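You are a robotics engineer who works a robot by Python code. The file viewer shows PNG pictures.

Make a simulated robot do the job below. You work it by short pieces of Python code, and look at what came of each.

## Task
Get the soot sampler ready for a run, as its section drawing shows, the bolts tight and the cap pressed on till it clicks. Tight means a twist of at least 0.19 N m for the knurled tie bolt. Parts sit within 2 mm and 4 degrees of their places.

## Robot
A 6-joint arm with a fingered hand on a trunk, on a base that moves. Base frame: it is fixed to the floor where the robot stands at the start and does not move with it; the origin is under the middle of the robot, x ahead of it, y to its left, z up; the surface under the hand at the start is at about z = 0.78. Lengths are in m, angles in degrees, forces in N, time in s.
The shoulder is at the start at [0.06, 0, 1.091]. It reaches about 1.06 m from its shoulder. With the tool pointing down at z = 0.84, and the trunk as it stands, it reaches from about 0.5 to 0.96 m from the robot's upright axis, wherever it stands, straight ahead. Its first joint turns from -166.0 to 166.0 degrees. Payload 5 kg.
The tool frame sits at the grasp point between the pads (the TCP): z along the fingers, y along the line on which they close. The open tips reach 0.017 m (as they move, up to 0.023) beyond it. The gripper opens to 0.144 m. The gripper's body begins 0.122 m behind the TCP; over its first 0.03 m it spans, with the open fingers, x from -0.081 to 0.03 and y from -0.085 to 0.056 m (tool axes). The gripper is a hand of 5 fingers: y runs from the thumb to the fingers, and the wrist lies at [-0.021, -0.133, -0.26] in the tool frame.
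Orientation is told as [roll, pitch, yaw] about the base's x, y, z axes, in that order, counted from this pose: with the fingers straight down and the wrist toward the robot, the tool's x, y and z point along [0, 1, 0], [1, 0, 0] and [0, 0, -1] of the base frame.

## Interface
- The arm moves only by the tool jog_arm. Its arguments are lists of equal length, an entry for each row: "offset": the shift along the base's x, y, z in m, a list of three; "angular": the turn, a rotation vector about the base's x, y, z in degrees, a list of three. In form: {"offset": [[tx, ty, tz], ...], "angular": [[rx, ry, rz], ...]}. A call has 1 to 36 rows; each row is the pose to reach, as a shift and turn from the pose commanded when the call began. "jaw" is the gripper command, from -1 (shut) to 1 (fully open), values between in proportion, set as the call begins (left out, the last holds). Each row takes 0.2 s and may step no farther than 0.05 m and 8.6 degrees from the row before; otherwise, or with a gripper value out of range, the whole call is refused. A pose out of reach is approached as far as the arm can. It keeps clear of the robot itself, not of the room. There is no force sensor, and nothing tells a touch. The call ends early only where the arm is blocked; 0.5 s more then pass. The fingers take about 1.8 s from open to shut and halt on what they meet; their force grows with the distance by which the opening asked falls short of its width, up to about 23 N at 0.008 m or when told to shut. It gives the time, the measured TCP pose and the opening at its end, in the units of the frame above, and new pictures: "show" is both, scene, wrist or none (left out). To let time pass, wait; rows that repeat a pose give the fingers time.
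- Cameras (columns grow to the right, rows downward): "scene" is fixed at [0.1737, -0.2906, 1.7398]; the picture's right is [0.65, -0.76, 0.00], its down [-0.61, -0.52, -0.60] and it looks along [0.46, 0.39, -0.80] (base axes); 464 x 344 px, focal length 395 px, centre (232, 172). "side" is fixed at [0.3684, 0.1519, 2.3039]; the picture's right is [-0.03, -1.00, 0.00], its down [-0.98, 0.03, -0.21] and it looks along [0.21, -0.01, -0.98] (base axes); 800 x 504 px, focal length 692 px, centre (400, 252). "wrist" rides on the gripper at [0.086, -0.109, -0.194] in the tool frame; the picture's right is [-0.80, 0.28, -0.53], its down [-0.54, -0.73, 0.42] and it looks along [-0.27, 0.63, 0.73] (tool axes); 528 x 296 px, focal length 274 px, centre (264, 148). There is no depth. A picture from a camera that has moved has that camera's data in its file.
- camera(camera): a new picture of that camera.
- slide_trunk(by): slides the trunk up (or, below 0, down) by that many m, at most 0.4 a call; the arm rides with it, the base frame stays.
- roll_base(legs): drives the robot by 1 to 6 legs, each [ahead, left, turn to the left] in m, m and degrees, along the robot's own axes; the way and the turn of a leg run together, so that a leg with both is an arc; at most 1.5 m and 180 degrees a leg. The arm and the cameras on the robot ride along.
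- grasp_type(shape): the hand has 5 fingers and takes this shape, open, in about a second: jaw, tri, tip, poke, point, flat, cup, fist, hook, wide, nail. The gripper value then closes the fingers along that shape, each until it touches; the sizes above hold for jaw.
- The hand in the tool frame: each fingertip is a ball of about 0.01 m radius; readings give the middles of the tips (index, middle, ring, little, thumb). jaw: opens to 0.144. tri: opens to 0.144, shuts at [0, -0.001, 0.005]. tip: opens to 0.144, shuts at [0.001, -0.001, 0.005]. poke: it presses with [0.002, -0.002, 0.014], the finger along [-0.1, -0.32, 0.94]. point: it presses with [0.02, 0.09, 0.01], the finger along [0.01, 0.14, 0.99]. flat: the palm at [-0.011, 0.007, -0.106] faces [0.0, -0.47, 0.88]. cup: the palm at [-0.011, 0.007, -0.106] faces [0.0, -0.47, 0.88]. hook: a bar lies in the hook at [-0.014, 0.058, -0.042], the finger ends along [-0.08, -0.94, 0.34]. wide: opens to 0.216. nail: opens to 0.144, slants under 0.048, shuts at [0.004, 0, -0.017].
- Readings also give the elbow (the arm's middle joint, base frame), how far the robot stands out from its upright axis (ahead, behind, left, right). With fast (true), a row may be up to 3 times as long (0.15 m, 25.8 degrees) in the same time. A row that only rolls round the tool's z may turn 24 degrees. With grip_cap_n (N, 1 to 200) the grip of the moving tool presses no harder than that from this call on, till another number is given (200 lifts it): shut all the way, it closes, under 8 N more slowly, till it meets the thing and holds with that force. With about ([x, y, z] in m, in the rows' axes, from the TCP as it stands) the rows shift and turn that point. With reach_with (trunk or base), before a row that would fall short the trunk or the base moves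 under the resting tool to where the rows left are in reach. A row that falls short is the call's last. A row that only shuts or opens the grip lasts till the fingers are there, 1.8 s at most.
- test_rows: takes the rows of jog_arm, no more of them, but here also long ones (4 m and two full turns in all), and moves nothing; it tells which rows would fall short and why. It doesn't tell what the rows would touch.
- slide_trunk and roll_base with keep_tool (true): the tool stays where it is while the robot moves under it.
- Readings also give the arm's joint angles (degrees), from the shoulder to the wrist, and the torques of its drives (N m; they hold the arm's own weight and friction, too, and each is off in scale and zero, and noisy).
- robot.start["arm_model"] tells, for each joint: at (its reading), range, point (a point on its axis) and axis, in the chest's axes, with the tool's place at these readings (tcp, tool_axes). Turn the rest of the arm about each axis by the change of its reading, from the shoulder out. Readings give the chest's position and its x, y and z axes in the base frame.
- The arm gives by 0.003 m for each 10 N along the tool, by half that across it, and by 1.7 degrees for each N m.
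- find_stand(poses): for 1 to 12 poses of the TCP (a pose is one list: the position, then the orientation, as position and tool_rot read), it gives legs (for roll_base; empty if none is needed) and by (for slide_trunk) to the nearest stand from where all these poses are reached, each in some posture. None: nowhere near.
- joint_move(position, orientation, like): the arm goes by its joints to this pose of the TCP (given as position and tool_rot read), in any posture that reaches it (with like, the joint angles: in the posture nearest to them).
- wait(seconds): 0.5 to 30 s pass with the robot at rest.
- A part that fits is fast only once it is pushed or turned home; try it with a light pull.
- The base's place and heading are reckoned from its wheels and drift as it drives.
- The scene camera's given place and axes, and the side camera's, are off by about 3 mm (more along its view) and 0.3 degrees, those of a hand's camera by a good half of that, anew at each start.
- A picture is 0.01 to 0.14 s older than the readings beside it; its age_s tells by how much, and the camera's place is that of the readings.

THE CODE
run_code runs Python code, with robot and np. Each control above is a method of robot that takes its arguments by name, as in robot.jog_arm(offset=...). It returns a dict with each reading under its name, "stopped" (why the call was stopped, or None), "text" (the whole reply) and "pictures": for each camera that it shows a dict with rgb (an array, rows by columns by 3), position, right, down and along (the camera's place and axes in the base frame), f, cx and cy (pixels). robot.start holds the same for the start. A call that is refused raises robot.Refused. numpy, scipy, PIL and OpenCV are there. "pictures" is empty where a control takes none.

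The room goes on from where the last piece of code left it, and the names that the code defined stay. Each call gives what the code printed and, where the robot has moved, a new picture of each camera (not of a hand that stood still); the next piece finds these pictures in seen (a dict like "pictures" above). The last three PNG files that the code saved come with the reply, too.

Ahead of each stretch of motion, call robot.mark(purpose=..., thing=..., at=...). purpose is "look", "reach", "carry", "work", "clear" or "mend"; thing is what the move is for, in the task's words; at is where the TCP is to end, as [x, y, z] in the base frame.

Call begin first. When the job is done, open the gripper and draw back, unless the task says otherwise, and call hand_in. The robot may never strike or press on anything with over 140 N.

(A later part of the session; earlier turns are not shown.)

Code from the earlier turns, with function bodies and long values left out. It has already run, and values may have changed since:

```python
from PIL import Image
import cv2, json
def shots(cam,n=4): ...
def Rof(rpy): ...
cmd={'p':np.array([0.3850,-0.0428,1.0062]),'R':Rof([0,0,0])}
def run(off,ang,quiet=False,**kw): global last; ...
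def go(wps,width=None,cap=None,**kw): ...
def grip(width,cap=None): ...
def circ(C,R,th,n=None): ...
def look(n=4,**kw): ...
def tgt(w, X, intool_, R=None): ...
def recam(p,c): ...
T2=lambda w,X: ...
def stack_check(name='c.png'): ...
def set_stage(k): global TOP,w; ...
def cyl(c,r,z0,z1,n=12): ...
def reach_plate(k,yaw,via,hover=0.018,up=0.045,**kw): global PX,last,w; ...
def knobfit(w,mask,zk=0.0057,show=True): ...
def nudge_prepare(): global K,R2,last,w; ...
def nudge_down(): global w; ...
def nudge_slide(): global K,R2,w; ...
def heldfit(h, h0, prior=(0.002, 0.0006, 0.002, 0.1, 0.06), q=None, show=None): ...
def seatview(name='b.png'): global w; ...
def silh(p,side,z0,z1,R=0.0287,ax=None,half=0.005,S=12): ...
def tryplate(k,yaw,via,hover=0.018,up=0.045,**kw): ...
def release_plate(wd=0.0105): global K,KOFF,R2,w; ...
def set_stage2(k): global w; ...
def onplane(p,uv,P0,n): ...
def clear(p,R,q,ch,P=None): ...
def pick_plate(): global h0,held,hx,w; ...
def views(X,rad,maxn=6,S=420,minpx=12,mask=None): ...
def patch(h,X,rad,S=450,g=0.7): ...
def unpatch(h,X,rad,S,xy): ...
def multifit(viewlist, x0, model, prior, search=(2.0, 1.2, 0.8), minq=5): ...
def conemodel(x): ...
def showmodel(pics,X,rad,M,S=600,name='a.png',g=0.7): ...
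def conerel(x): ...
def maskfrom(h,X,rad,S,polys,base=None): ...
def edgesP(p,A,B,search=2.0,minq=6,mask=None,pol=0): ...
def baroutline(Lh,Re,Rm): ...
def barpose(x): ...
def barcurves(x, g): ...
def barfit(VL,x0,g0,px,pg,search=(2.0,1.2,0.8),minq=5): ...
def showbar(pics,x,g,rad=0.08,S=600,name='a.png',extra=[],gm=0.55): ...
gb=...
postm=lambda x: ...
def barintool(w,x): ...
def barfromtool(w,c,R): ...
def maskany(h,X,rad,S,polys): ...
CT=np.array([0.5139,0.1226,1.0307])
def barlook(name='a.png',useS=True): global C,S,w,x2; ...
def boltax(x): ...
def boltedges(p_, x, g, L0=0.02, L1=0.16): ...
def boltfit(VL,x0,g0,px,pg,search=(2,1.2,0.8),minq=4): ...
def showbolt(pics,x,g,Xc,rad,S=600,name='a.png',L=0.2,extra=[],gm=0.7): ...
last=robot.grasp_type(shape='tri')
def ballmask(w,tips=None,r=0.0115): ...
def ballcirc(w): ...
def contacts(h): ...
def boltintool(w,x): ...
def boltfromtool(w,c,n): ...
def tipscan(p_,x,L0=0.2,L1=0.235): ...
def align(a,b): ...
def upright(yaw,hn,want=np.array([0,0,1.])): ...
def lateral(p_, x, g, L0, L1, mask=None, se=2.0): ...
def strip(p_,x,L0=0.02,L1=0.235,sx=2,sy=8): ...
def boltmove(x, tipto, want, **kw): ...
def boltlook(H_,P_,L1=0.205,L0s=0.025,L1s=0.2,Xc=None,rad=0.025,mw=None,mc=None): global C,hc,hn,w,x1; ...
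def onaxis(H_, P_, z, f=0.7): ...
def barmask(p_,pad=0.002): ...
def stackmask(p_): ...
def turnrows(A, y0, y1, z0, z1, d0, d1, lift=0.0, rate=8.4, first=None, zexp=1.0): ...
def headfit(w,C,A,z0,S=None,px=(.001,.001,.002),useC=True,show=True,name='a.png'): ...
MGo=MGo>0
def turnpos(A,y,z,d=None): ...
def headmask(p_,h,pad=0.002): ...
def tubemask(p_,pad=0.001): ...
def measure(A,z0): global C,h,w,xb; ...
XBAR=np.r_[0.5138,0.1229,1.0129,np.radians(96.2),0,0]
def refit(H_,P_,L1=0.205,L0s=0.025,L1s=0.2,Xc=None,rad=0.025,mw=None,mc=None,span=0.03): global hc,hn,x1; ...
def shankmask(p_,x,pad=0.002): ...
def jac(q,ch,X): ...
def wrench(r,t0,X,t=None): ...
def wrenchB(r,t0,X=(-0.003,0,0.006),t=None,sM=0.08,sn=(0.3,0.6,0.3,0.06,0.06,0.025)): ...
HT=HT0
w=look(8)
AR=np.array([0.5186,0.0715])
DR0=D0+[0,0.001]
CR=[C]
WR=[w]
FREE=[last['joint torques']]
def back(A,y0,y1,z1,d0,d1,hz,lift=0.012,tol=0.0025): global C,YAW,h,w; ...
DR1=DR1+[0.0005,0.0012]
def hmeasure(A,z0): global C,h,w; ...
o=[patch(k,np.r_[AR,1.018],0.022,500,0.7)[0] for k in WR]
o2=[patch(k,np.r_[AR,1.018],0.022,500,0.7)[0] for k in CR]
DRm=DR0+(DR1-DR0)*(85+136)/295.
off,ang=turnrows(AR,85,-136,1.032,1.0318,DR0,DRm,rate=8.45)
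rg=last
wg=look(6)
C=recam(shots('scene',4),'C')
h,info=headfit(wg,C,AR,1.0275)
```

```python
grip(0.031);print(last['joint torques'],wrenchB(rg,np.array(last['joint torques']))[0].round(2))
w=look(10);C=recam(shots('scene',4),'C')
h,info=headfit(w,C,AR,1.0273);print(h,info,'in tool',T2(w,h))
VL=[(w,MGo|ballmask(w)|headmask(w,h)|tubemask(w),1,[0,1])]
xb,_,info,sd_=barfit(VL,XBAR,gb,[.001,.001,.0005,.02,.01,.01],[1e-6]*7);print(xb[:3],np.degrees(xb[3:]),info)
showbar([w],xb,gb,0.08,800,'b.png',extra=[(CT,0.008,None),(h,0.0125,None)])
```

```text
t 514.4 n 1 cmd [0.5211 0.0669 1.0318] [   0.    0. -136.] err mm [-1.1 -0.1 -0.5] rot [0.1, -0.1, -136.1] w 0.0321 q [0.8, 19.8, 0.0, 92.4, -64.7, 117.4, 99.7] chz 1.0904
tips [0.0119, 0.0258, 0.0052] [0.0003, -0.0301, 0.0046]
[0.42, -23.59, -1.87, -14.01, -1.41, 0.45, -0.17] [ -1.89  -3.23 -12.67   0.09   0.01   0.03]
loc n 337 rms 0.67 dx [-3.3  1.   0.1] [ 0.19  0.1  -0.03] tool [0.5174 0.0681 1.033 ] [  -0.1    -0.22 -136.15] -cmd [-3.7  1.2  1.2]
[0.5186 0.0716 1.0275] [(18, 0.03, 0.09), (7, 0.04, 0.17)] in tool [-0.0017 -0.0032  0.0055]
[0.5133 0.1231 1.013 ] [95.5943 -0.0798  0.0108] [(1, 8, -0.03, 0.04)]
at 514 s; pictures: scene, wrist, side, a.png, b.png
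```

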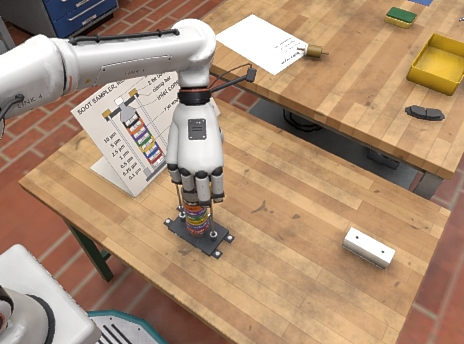

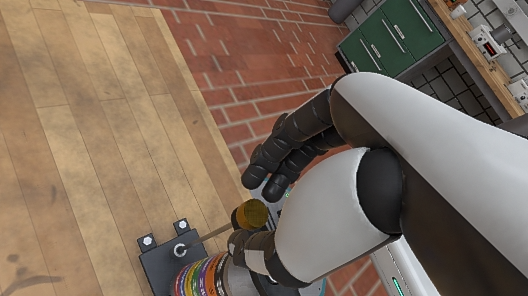

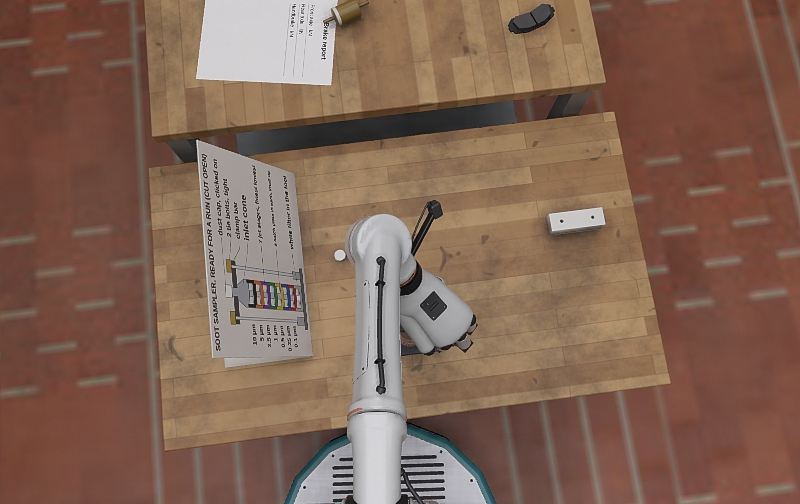

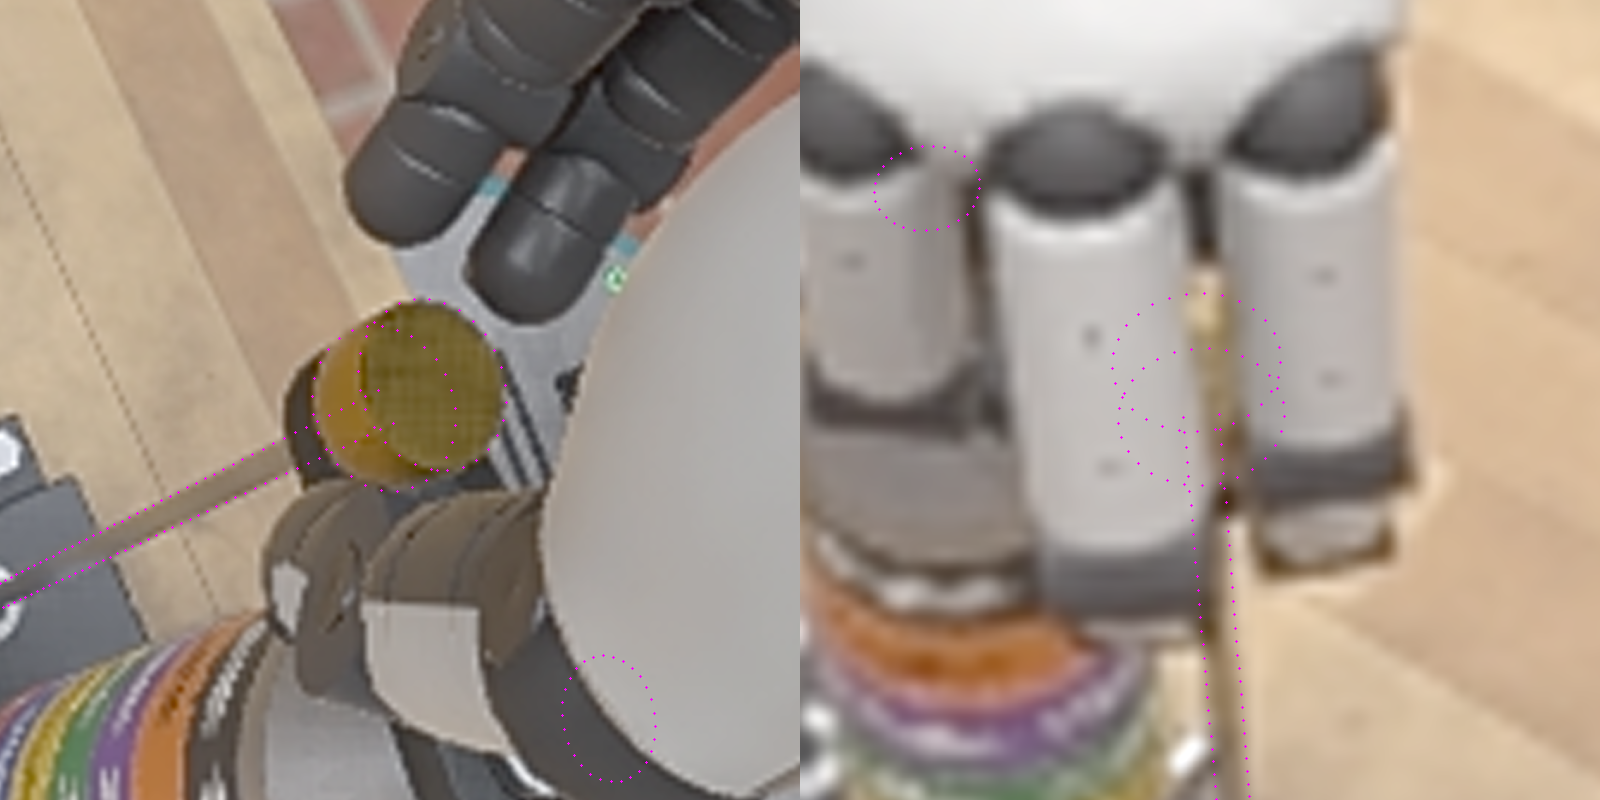

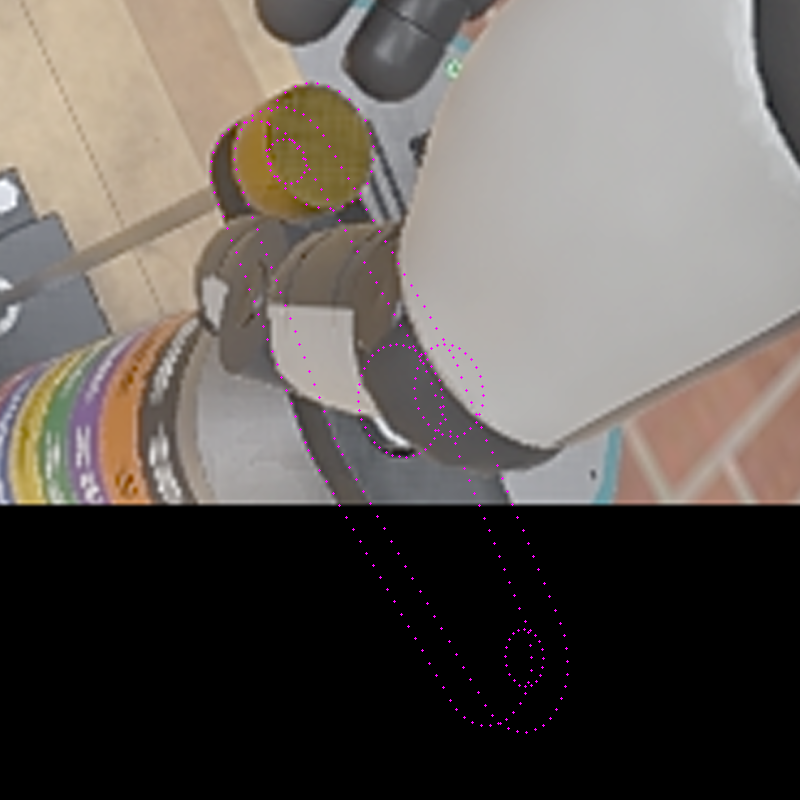

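```python
GL=np.array([-0.001,-0.001,0.0006])
pa=tgt(w,np.r_[AR,1.0275],GL);e=np.array(last['position'])-cmd['p'];pa=pa+e*0.5
da=(np.r_[AR,0]-Rof([0,0,-136])@HT-pa)[:2]
pb=np.array([0.5185,0.0658,0])+Rof([0,0,-210])@(np.array([-0.0022,-0.0009,0])-GL*[1,1,0]);db=(np.r_[AR,0]-Rof([0,0,-210])@HT-pb)[:2]
print(pa,da,db)
go([(pa,None)],v=0.02)
w=look(8);h,info=headfit(w,C,AR,1.0275,show=False);ht=T2(w,h);print(h,ht);F136=last['joint torques'];print(F136)
assert np.abs(ht[:2]-GL[:2]).max()<0.0018
grip(0.0,200);print(last['joint torques'],last['fingertips'],wrenchB(last,np.array(F136))[0].round(2))
dc=da+(db-da)*42/74.
off,ang=turnrows(AR,-136,-178,pa[2],pa[2],da,dc,rate=5.)
robot.mark(purpose="work",thing="right tie bolt",at=(cmd['p']+off[-1]).round(4).tolist())
run(off,ang);YAW=-178;rg=last
print(last['joint torques'],last['fingertips'])
wg=look(6);C=recam(shots('scene',4),'C');h,info=headfit(wg,C,AR,1.0275);print(h,T2(wg,h))
```

```text
[0.5217 0.0688 1.0267] [-0.001   0.0012] [-0.0012  0.0022]
t 515.1 n 2 cmd [0.5217 0.0688 1.0267] [   0.    0. -136.] err mm [-0.3  0.7 -0.2] rot [0.0, -0.2, -136.1] w 0.032 q [0.7, 20.2, 0.0, 92.5, -64.3, 116.8, 100.4] chz 1.0904
loc n 336 rms 0.69 dx [-3.8  0.3 -0.1] [0.09 0.06 0.01] tool [0.5184 0.0696 1.0277] [  -0.17   -0.29 -136.13] -cmd [-3.3  0.7  1.1]
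[0.5186 0.0715 1.0277] [-0.0012 -0.0015  0.0001]
[0.16, -23.83, -1.72, -14.32, -1.37, 0.39, -0.11]
t 516.2 n 1 cmd [0.5217 0.0688 1.0267] [   0.    0. -136.] err mm [-0.7  0.3  0. ] rot [0.0, -0.2, -136.1] w 0.0191 q [0.7, 20.2, 0.0, 92.6, -64.3, 116.8, 100.4] chz 1.0905
tips [0.013, 0.0162, 0.0054] [0.0006, -0.0229, 0.0038]
[0.26, -24.38, -1.93, -14.43, -1.13, 0.26, -0.19] [[0.013, 0.0162, 0.0054], [-0.0119, 0.0202, 0.0046], [-0.0345, -0.0096, -0.0782], [-0.0516, -0.0119, -0.0881], [0.0006, -0.0229, 0.0038]] [ 0.65  0.49 -0.54  0.07 -0.01  0.05]
t 518.6 n 10 cmd [0.5203 0.0673 1.0267] [   0.    0. -178.] err mm [ 0.4  0.4 -0.2] rot [0.2, -0.1, -177.8] w 0.0163 q [8.5, 29.3, 0.0, 79.3, -59.2, 137.9, 117.0] chz 1.0906
[0.3, -27.83, -1.74, -13.29, -0.13, 1.26, -0.17] [[0.0115, 0.0142, 0.005], [-0.0126, 0.0196, 0.0055], [-0.036, -0.0063, -0.0927], [-0.0528, -0.0072, -0.0996], [0.0004, -0.0194, 0.0036]]
loc n 216 rms 0.79 dx [-3.4  1.2 -0.1] [ 0.07  0.1  -0.13] tool [0.5172 0.0699 1.0275] [  -0.11   -0.16 -177.88] -cmd [-3.1  2.6  0.8]
[0.5187 0.0714 1.0274] [-0.0015 -0.0015  0.    ]
at 519 s; pictures: scene, wrist, side, a.png
```

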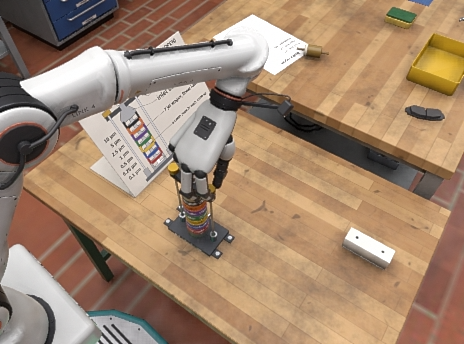

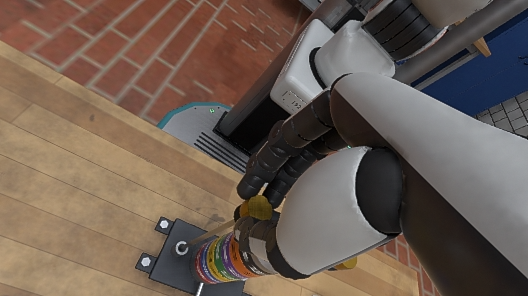

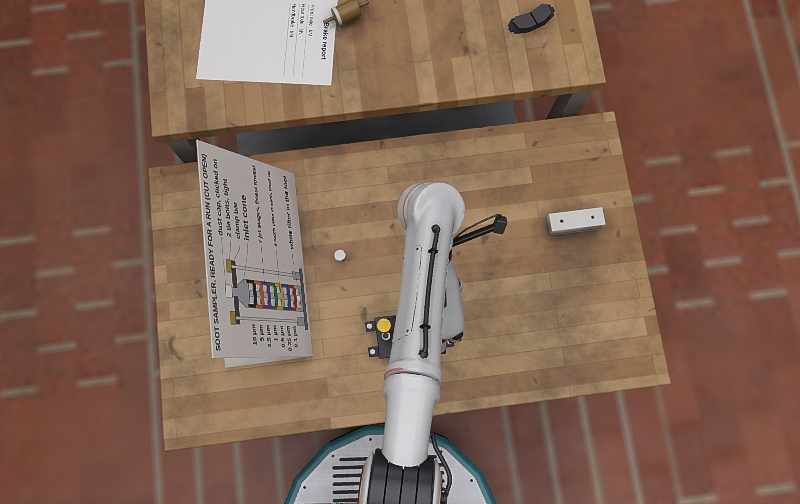

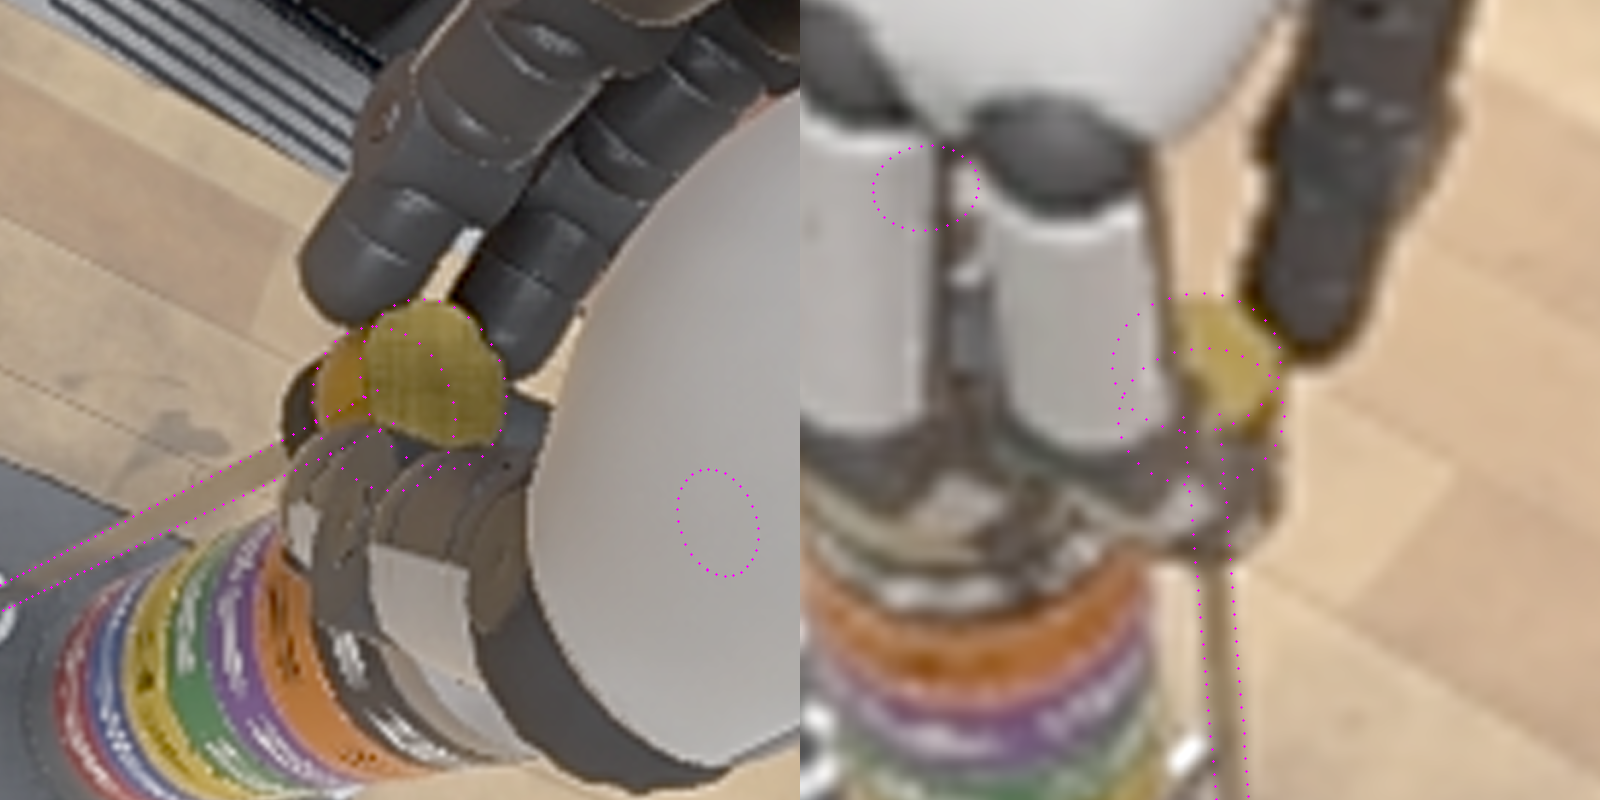

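```python
grip(0.031);print(last['joint torques'],wrenchB(rg,np.array(last['joint torques']))[0].round(2));F178=[last['joint torques']]
hmeasure(AR,1.0274);W178=[w];C178=[C]
DTAB=np.array([[-210,-0.0012,0.0022],[-178,-0.0011,0.0018],[-136,-0.001,0.0012],[-30,0.0005,0.0002],[3,0.0003,0.0007],[85,0.0004,0.0025]])
def dof(y,T=None):
    T=DTAB if T is None else T
    return np.array([np.interp(y,T[:,0],T[:,1]),np.interp(y,T[:,0],T[:,2])])
def turn2(A,y0,y1,z1,T=None,lift=0.0,rate=8.45,first=35.):
    tot=abs(y1-y0);n=int(np.ceil(tot/rate))+1;wv=np.ones(n);wv[0]=wv[-1]=0.5
    t=np.cumsum(wv)/wv.sum();z0=cmd['p'][2];Ps=[]
    P_=lambda y,z:np.r_[A[:2],z]-Rof([0,0,y])@HT-np.r_[dof(y,T),0]
    e0=cmd['p']-P_(y0,z0)
    for k in t:
        up=lift*min(1,min(k,1-k)*tot/35.)
        Ps.append(P_(y0+(y1-y0)*k,z0+(z1-z0)*k+up)+e0*max(0,1-k*tot/min(first,tot)))
    assert np.allclose(cmd['R'],Rof([0,0,y0]),atol=2e-3)
    return np.array(Ps)-cmd['p'],np.c_[np.zeros((n,2)),(y1-y0)*t]
off,ang=turn2(AR,-178,85,1.032,lift=0.014);print(np.c_[off+cmd['p'],ang[:,2]-178][:8].round(4))
```

```text
t 520.1 n 1 cmd [0.5203 0.0673 1.0267] [   0.    0. -178.] err mm [0.2 0.1 0.3] rot [0.1, 0.0, -177.8] w 0.0324 q [8.4, 29.1, 0.0, 79.4, -59.1, 137.9, 117.0] chz 1.0906
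tips [0.013, 0.025, 0.0056] [-0.0004, -0.0269, 0.0043]
[0.67, -26.8, -1.93, -13.98, -0.32, 0.92, -0.13] [-1.54  0.92  0.56 -0.01 -0.02  0.04]
loc n 215 rms 0.79 dx [-4.3  1.8 -0.2] [ 0.1  -0.06 -0.09] tool [0.5166 0.0704 1.028 ] [  -0.16   -0.1  -177.79] -cmd [-3.7  3.2  1.3]
[0.5186 0.0714 1.0279] [(13, -0.06, 0.18), (8, -0.03, 0.09)] in tool [-0.0008 -0.002   0.0001]
[ 0.5187  0.0714  1.027  -0.      0.    ] [(0, 17, 0.14, 0.14), (1, 11, -0.23, 0.34)] [0.0003 0.0003 0.0007]
[ 0.5185  0.0714  1.0278 -0.      0.    ] [(0, 13, -0.05, 0.19), (1, 8, -0.03, 0.08), (0, 18, 0.15, 0.25), (1, 11, -0.27, 0.27)] [0.0002 0.0002 0.0003]
[[   0.5205    0.0674    1.0284 -173.8906]
 [   0.5208    0.0676    1.0319 -165.6719]
 [   0.5211    0.0679    1.0353 -157.4531]
 [   0.5213    0.0682    1.0388 -149.2344]
 [   0.5216    0.0686    1.0414 -141.0156]
 [   0.5217    0.069     1.0416 -132.7969]
 [   0.5218    0.0694    1.0418 -124.5781]
 [   0.5218    0.0698    1.0419 -116.3594]]
at 520 s; pictures: scene, wrist, side, a.png
```

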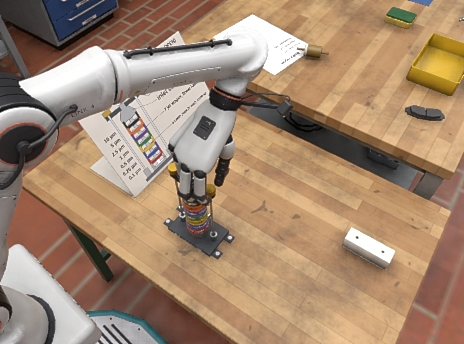

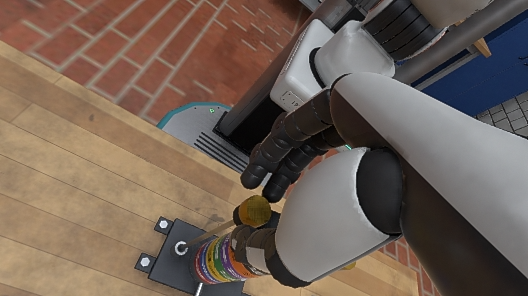

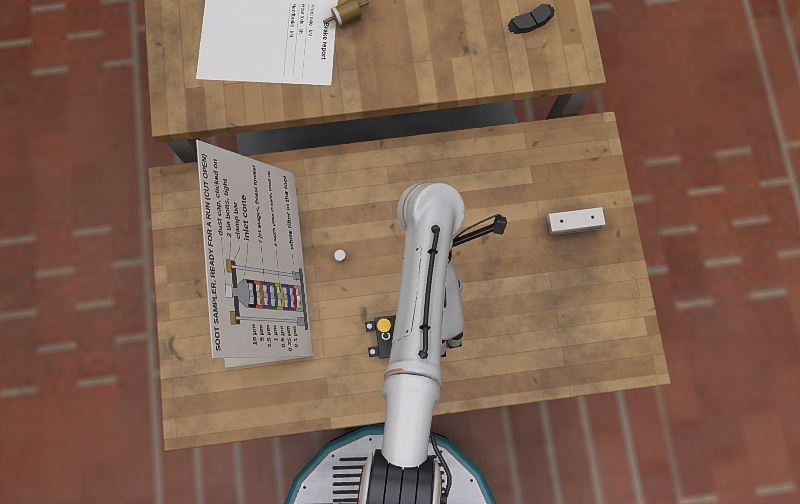

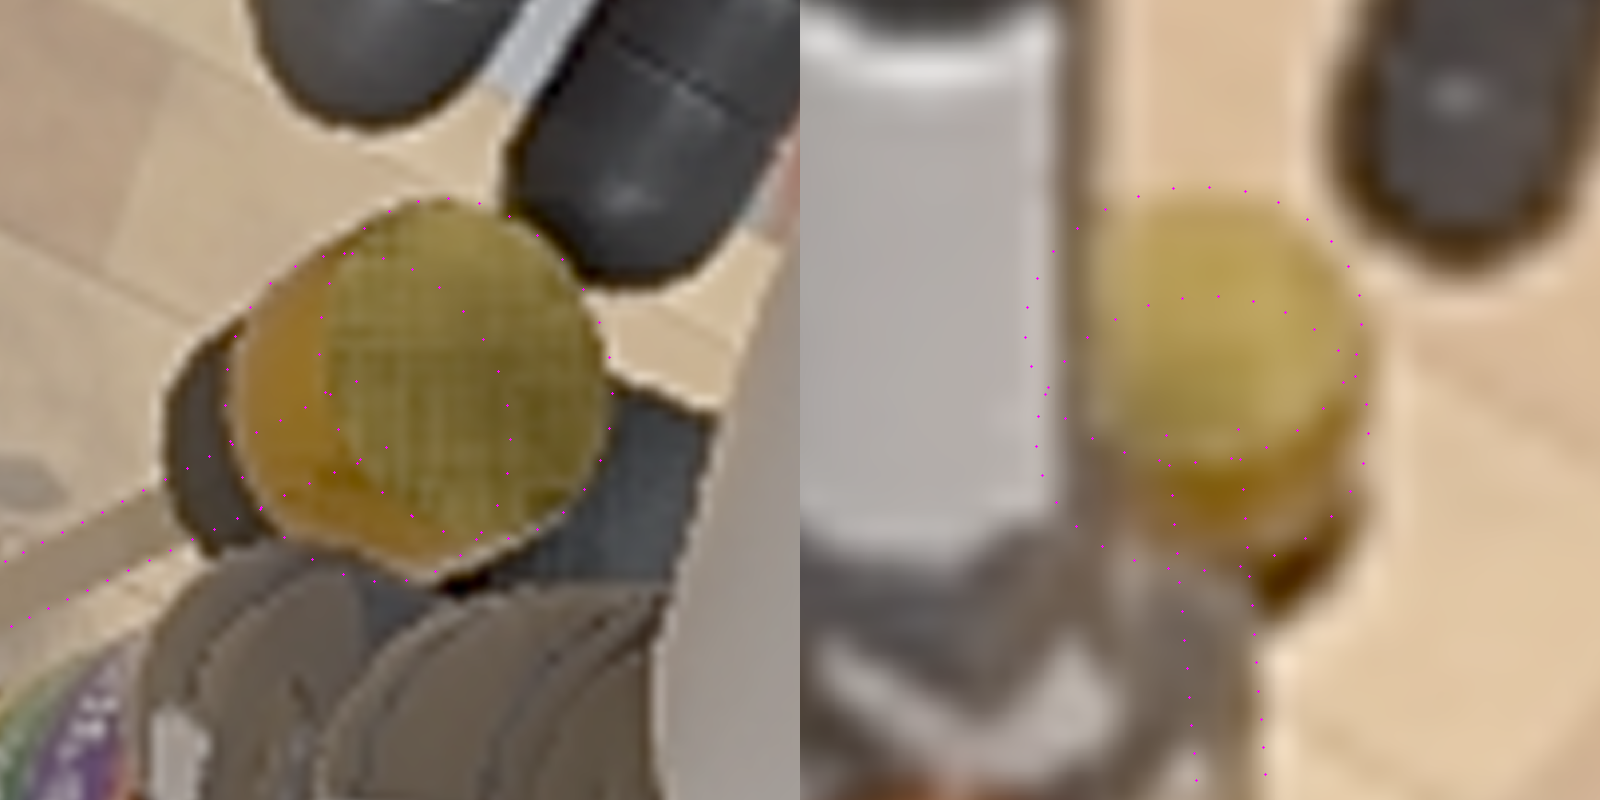

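```python
robot.mark(purpose="work",thing="right tie bolt",at=[0.5217,0.0688,1.0316])
run(off,ang);YAW=85
w=look(8);C=recam(shots('scene',3),'C');h,info=headfit(w,C,AR,1.028);ht=T2(w,h);print(h,ht,last['joint torques'])
assert np.abs(ht[:2]-GL[:2]).max()<0.002
grip(0.0,10);print(last['joint torques'],last['fingertips'])
off,ang=turn2(AR,85,-136,1.0316)
run(off,ang);YAW=-136;rg=last
print(last['joint torques'],last['fingertips'],wrenchB(rg,np.mean([F136,[0.42,-23.59,-1.87,-14.01,-1.41,0.45,-0.17]],0))[0].round(2))
wg=look(6);C=recam(shots('scene',4),'C');h,info=headfit(wg,C,AR,1.027);print(h,T2(wg,h))
```

```text
t 527.2 n 33 cmd [0.5157 0.0687 1.032 ] [ 0.  0. 85.] err mm [0.7 0.2 1.9] rot [-0.3, 0.2, 84.8] w 0.0324 q [27.7, 17.1, 0.0, 95.8, 2.5, 101.3, -152.8] chz 1.0906
loc n 171 rms 0.74 dx [-0.6  3.1  0.2] [ 0.09 -0.15 -0.11] tool [0.5173 0.0719 1.0345] [-0.42  0.08 84.86] -cmd [1.7 3.2 2.5]
[0.5181 0.0712 1.0284] [-0.0008 -0.0006  0.006 ] [0.13, -22.89, -1.83, -15.04, 2.04, 1.96, -0.11]
t 528.5 n 1 cmd [0.5157 0.0687 1.032 ] [ 0.  0. 85.] err mm [-0.2  0.3  0.9] rot [0.0, 0.1, 84.7] w 0.0196 q [27.7, 17.1, 0.0, 95.9, 2.5, 101.3, -152.6] chz 1.0906
tips [0.0115, 0.0173, 0.0059] [0.0001, -0.0211, 0.0036]
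[0.88, -23.65, -1.74, -14.68, 2.12, 1.67, -0.19] [[0.0115, 0.0173, 0.0059], [-0.0123, 0.0227, 0.0052], [-0.0349, -0.0103, -0.0795], [-0.0509, -0.011, -0.0872], [0.0001, -0.0211, 0.0036]]
t 534.5 n 28 cmd [0.5217 0.0688 1.0316] [   0.    0. -136.] err mm [1.1 0.7 1.1] rot [0.3, 0.0, -136.2] w 0.018 q [0.6, 19.8, 0.0, 92.1, -64.8, 117.7, 99.8] chz 1.0906
[1.99, -21.56, -1.74, -11.65, -1.41, 0.37, -0.16] [[0.0117, 0.0142, 0.0049], [-0.013, 0.0189, 0.0037], [-0.0349, -0.0086, -0.0878], [-0.0519, -0.0107, -0.0955], [-0.0012, -0.0186, 0.0043]] [-1.84 -2.58 -5.72  0.04 -0.01  0.02]
loc n 336 rms 0.67 dx [-1.9  0.8  0. ] [0.06 0.17 0.1 ] tool [0.5187 0.07   1.0351] [   0.13   -0.12 -136.13] -cmd [-3.   1.2  3.5]
[0.5186 0.0714 1.027 ] [-0.001  -0.0009  0.0081]
at 534 s; pictures: scene, wrist, side, a.png
```

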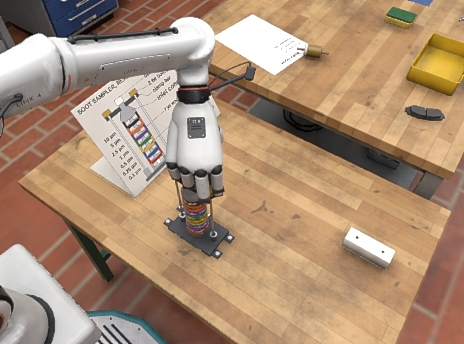

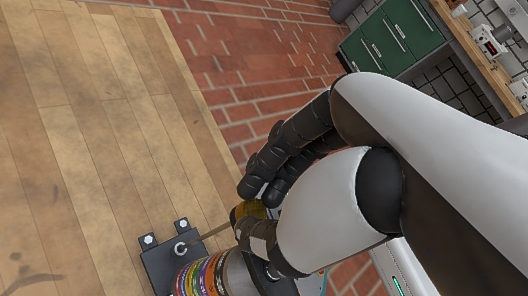

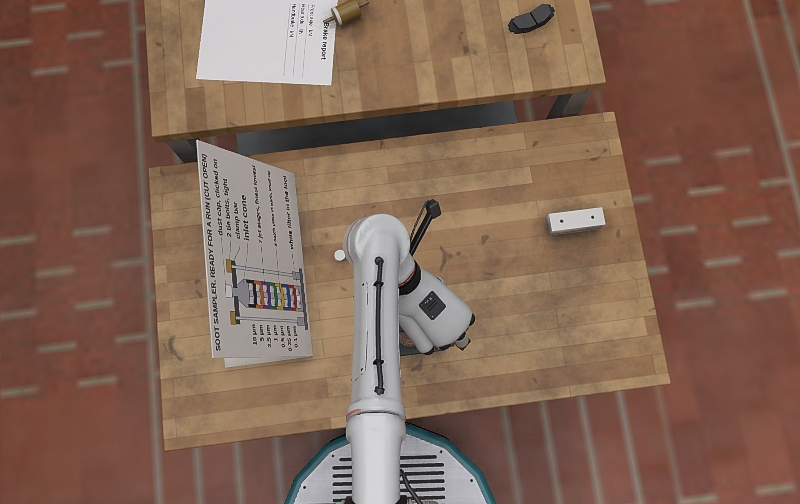

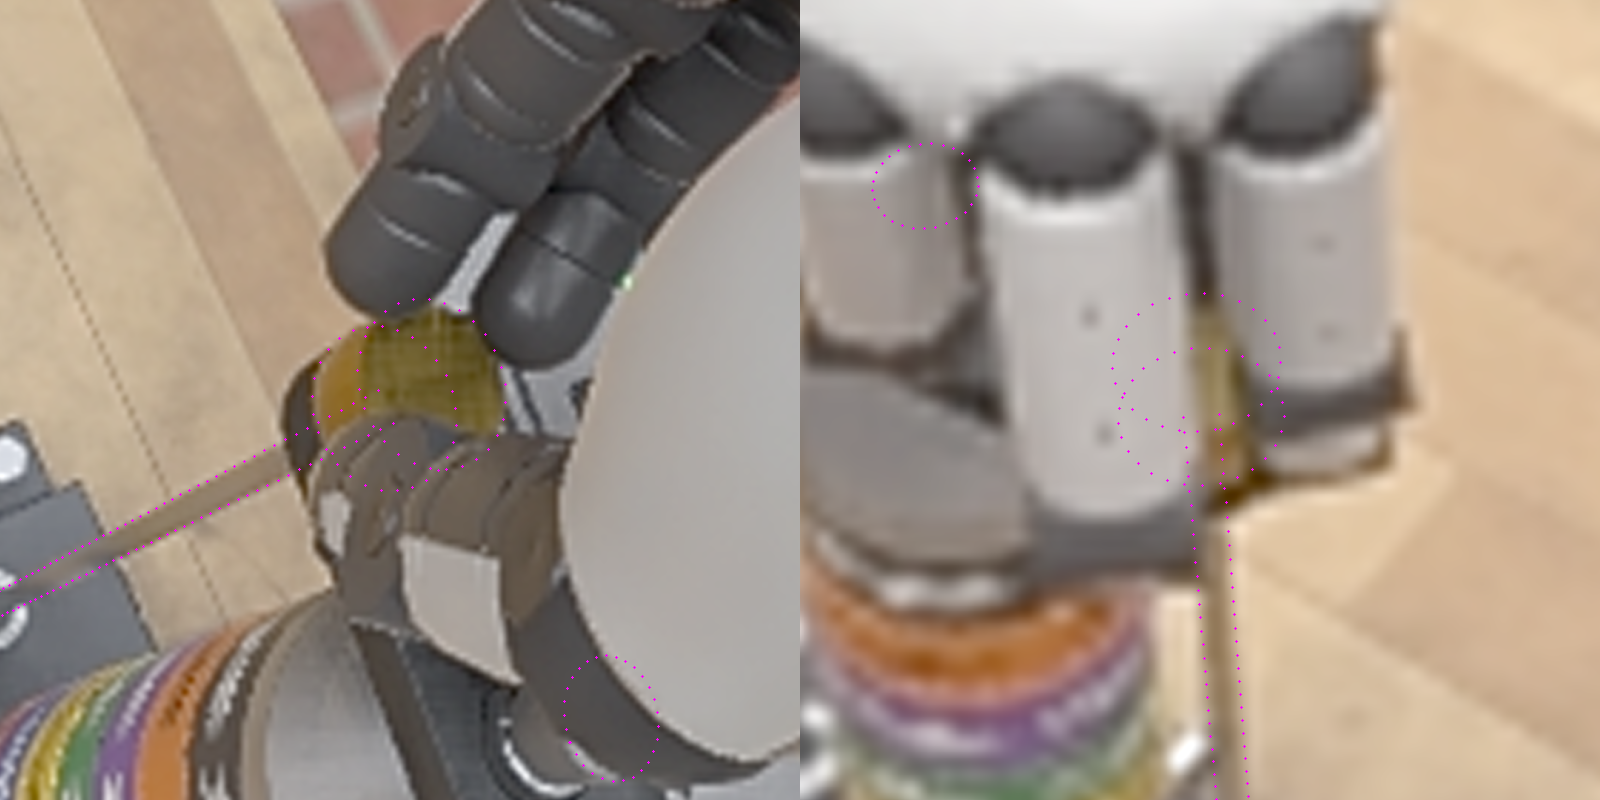

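```python
grip(0.031);print(last['joint torques'])
w=look(10);h,info=headfit(w,C,AR,1.0272,show=False);print(h,info,'in tool',T2(w,h));W136=[w]
pa=tgt(w,np.r_[AR,1.0272],GL);e=np.array(last['position'])-cmd['p'];pa=pa+e*0.5;pa[2]=max(pa[2],1.0264);print(pa)
pa[:2]=(pa[:2]+[0.5217,0.0688])/2
go([(pa,None)],v=0.02)
w=look(8);h,info=headfit(w,C,AR,1.0272,show=False);ht=T2(w,h);print(h,ht);W136.append(w)
assert np.abs(ht[:2]-GL[:2]).max()<0.0018
grip(0.0,200);print(last['joint torques'],last['fingertips'])
off,ang=turn2(AR,-136,-178,pa[2],rate=6.)
robot.mark(purpose="work",thing="right tie bolt",at=(cmd['p']+off[-1]).round(4).tolist())
run(off,ang);YAW=-178;rg=last
print(last['joint torques'],last['fingertips'],wrenchB(rg,np.mean(F178,0))[0].round(2))
wg=look(6);C=recam(shots('scene',4),'C');h,info=headfit(wg,C,AR,1.0272);print(h,T2(wg,h))
```

```text
t 536.0 n 1 cmd [0.5217 0.0688 1.0316] [   0.    0. -136.] err mm [ 0.5 -0.3 -0.8] rot [-0.4, 0.1, -136.1] w 0.0326 q [0.8, 19.9, 0.0, 92.1, -64.5, 117.6, 99.4] chz 1.0905
tips [0.0123, 0.0241, 0.0063] [0.0002, -0.0273, 0.0041]
[0.45, -24.04, -1.94, -14.22, -1.33, 0.36, -0.18]
loc n 337 rms 0.67 dx [-3.   0.2  0.2] [ 0.02  0.16 -0.13] tool [0.5179 0.07   1.0329] [  -0.44   -0.   -136.14] -cmd [-3.8  1.2  1.3]
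[0.5188 0.0715 1.027 ] [(18, 0.02, 0.07), (8, -0.03, 0.22)] in tool [-0.0005 -0.0017  0.0059]
[0.5226 0.0687 1.0264]
t 536.8 n 2 cmd [0.5222 0.0688 1.0264] [   0.    0. -136.] err mm [-0.2  0.1 -0.5] rot [-0.4, 0.1, -136.1] w 0.0326 q [0.8, 20.2, 0.0, 92.5, -63.9, 116.7, 100.1] chz 1.0906
loc n 336 rms 0.68 dx [-3.4  0.4 -0.2] [-0.02  0.16 -0.06] tool [0.5184 0.07   1.0275] [  -0.49   -0.   -136.1 ] -cmd [-3.7  1.2  1.1]
[0.5186 0.0715 1.0267] [-0.001  -0.0012  0.0007]
t 538.2 n 1 cmd [0.5222 0.0688 1.0264] [   0.    0. -136.] err mm [-0.2 -0.1 -0.5] rot [-0.4, 0.1, -136.1] w 0.018 q [0.8, 20.2, 0.0, 92.5, -64.0, 116.7, 100.1] chz 1.0905
tips [0.0135, 0.0145, 0.0046] [0.0001, -0.02, 0.0045]
[0.08, -23.91, -1.68, -14.56, -1.24, 0.52, -0.14] [[0.0135, 0.0145, 0.0046], [-0.0138, 0.0193, 0.0047], [-0.0349, -0.0099, -0.0845], [-0.0508, -0.0104, -0.094], [0.0001, -0.02, 0.0045]]
t 540.4 n 8 cmd [0.5203 0.0672 1.0264] [   0.    0. -178.] err mm [ 0.9 -0.1 -0.9] rot [0.0, -0.1, -178.0] w 0.0157 q [8.6, 29.2, 0.0, 79.3, -59.0, 137.9, 117.1] chz 1.0906
[0.19, -27.23, -1.8, -13.41, -0.02, 1.1, -0.19] [[0.0124, 0.0142, 0.0056], [-0.0128, 0.0185, 0.0056], [-0.0359, -0.0058, -0.0932], [-0.0519, -0.0071, -0.1006], [0.0001, -0.02, 0.0045]] [-0.43  1.   -0.58 -0.01 -0.01  0.02]
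loc n 214 rms 0.8 dx [-4.2  1.5  1.4] [ 0.13 -0.01 -0.06] tool [0.5167 0.0699 1.0277] [  -0.23   -0.07 -178.17] -cmd [-3.5  2.7  1.3]
[0.5185 0.0715 1.027 ] [-0.0015 -0.0018  0.0007]
at 540 s; pictures: scene, wrist, side, a.png
```

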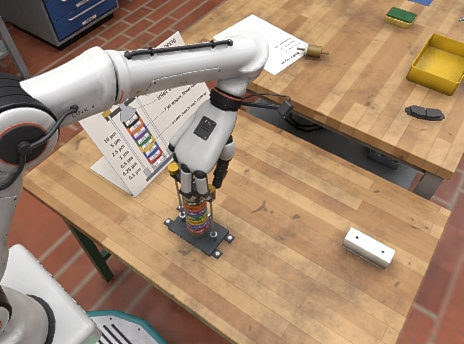

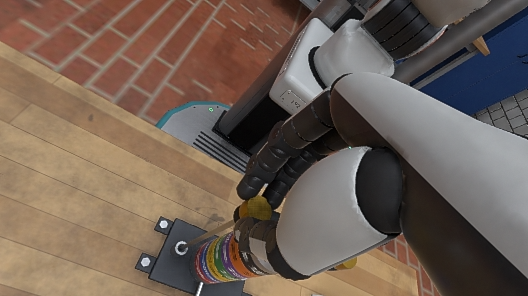

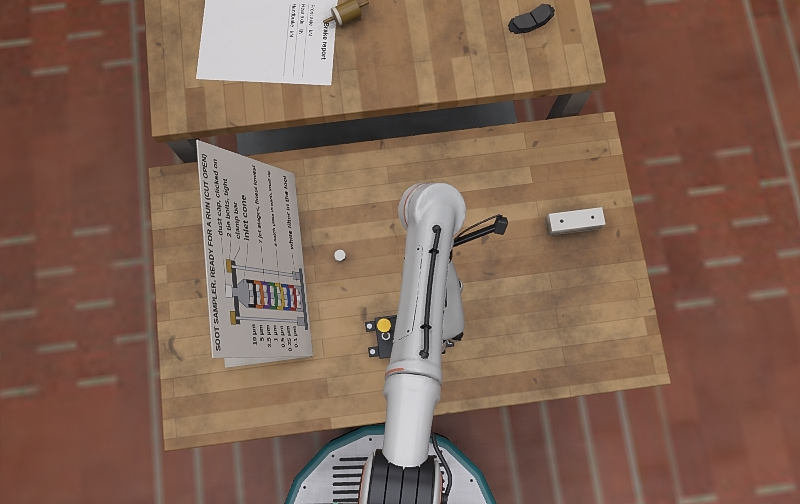

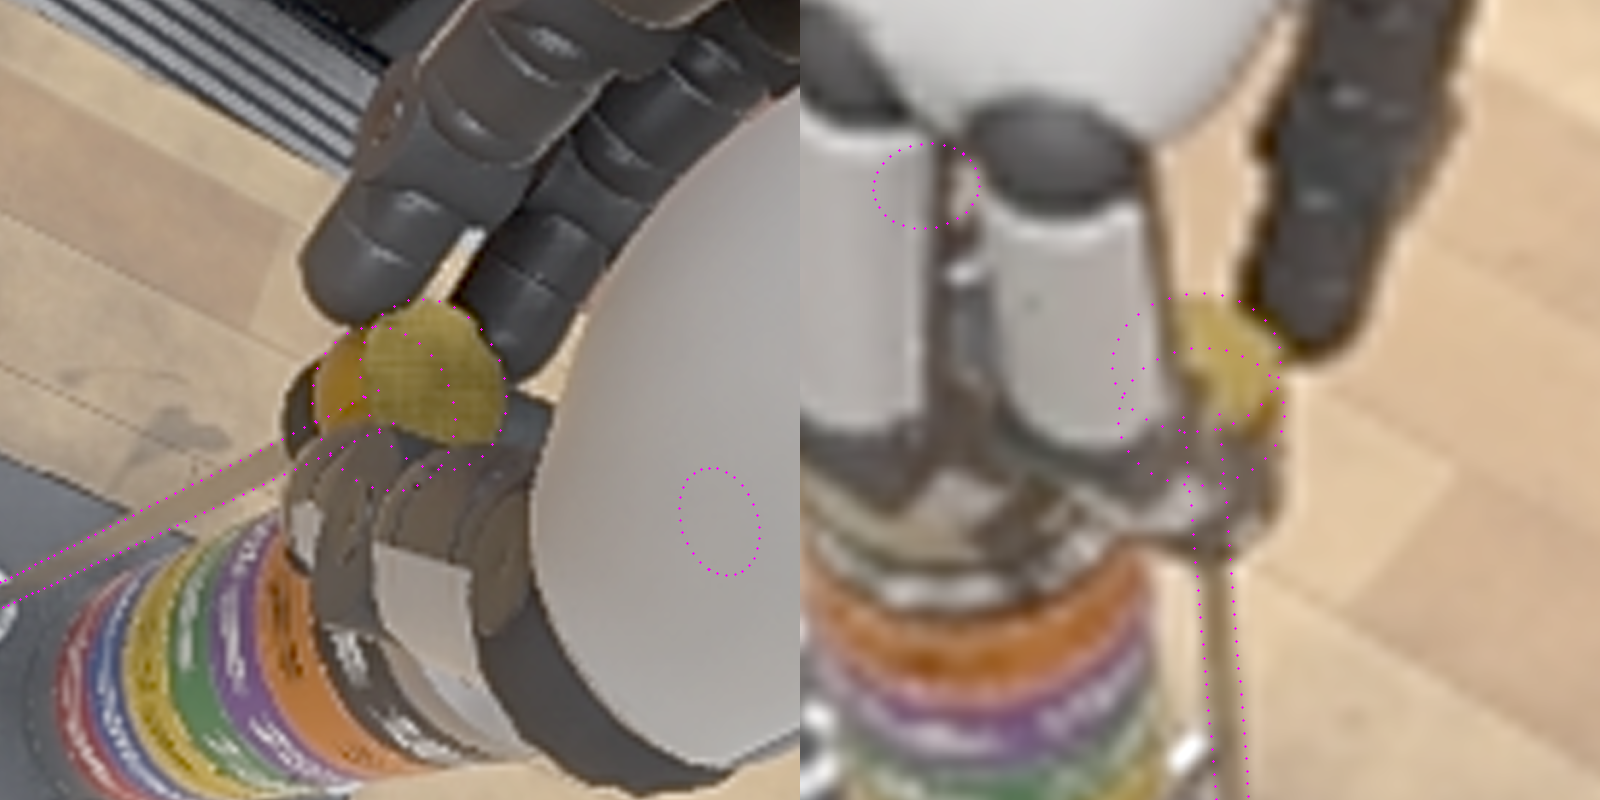

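```python
grip(0.031);F178.append(last['joint torques']);print(last['joint torques'])
hmeasure(AR,1.0268);W178.append(w);C178.append(C)
def over(p_,X,rad,S_,hz,gm=0.6):
    im,f_=patch(p_,X,rad,S_,gm);th=np.linspace(0,6.28,60)
    for A in [c[0] for c in barcurves(XBAR,gb)[0][:2]]+[circ(np.r_[AR,hz],0.0125,th,None)]:
        for u in f_(A):
            if np.all(np.abs(u)<1e4): cv2.circle(im,(int(u[0]),int(u[1])),1,(255,0,255),-1)
    return im
Image.fromarray(np.vstack([np.hstack([over(k,np.r_[AR,1.014],0.022,600,1.0275) for k in W178]),np.hstack([over(k,np.r_[AR,1.014],0.022,600,1.0275) for k in [W136[0],W136[1]]])])).save('b.png')
```

```text
t 541.9 n 1 cmd [0.5203 0.0672 1.0264] [   0.    0. -178.] err mm [ 1.   0.3 -0.9] rot [0.0, 0.0, -178.0] w 0.0324 q [8.6, 29.2, 0.0, 79.4, -58.8, 137.7, 117.2] chz 1.0906
tips [0.0127, 0.0248, 0.005] [0.0002, -0.0275, 0.0035]
[0.64, -27.08, -1.74, -13.68, -0.33, 0.96, -0.14]
loc n 212 rms 0.83 dx [-4.1  1.7  1.4] [ 0.13 -0.01 -0.04] tool [0.517  0.0703 1.0277] [  -0.27    0.03 -178.1 ] -cmd [-3.3  3.1  1.3]
[0.5185 0.0714 1.0274] [(14, 0.0, 0.17), (8, 0.06, 0.16)] in tool [-0.001  -0.0016  0.0003]
[ 0.5188  0.0713  1.0263 -0.      0.    ] [(0, 17, 0.17, 0.21), (1, 12, -0.05, 0.25)] [0.0003 0.0003 0.0007]
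[ 0.5185  0.0713  1.0274 -0.      0.    ] [(0, 14, -0.03, 0.15), (1, 8, -0.0, 0.1), (0, 18, 0.13, 0.25), (1, 13, -0.05, 0.33)] [0.0002 0.0002 0.0003]
at 542 s; pictures: scene, wrist, side, a.png, b.png
```

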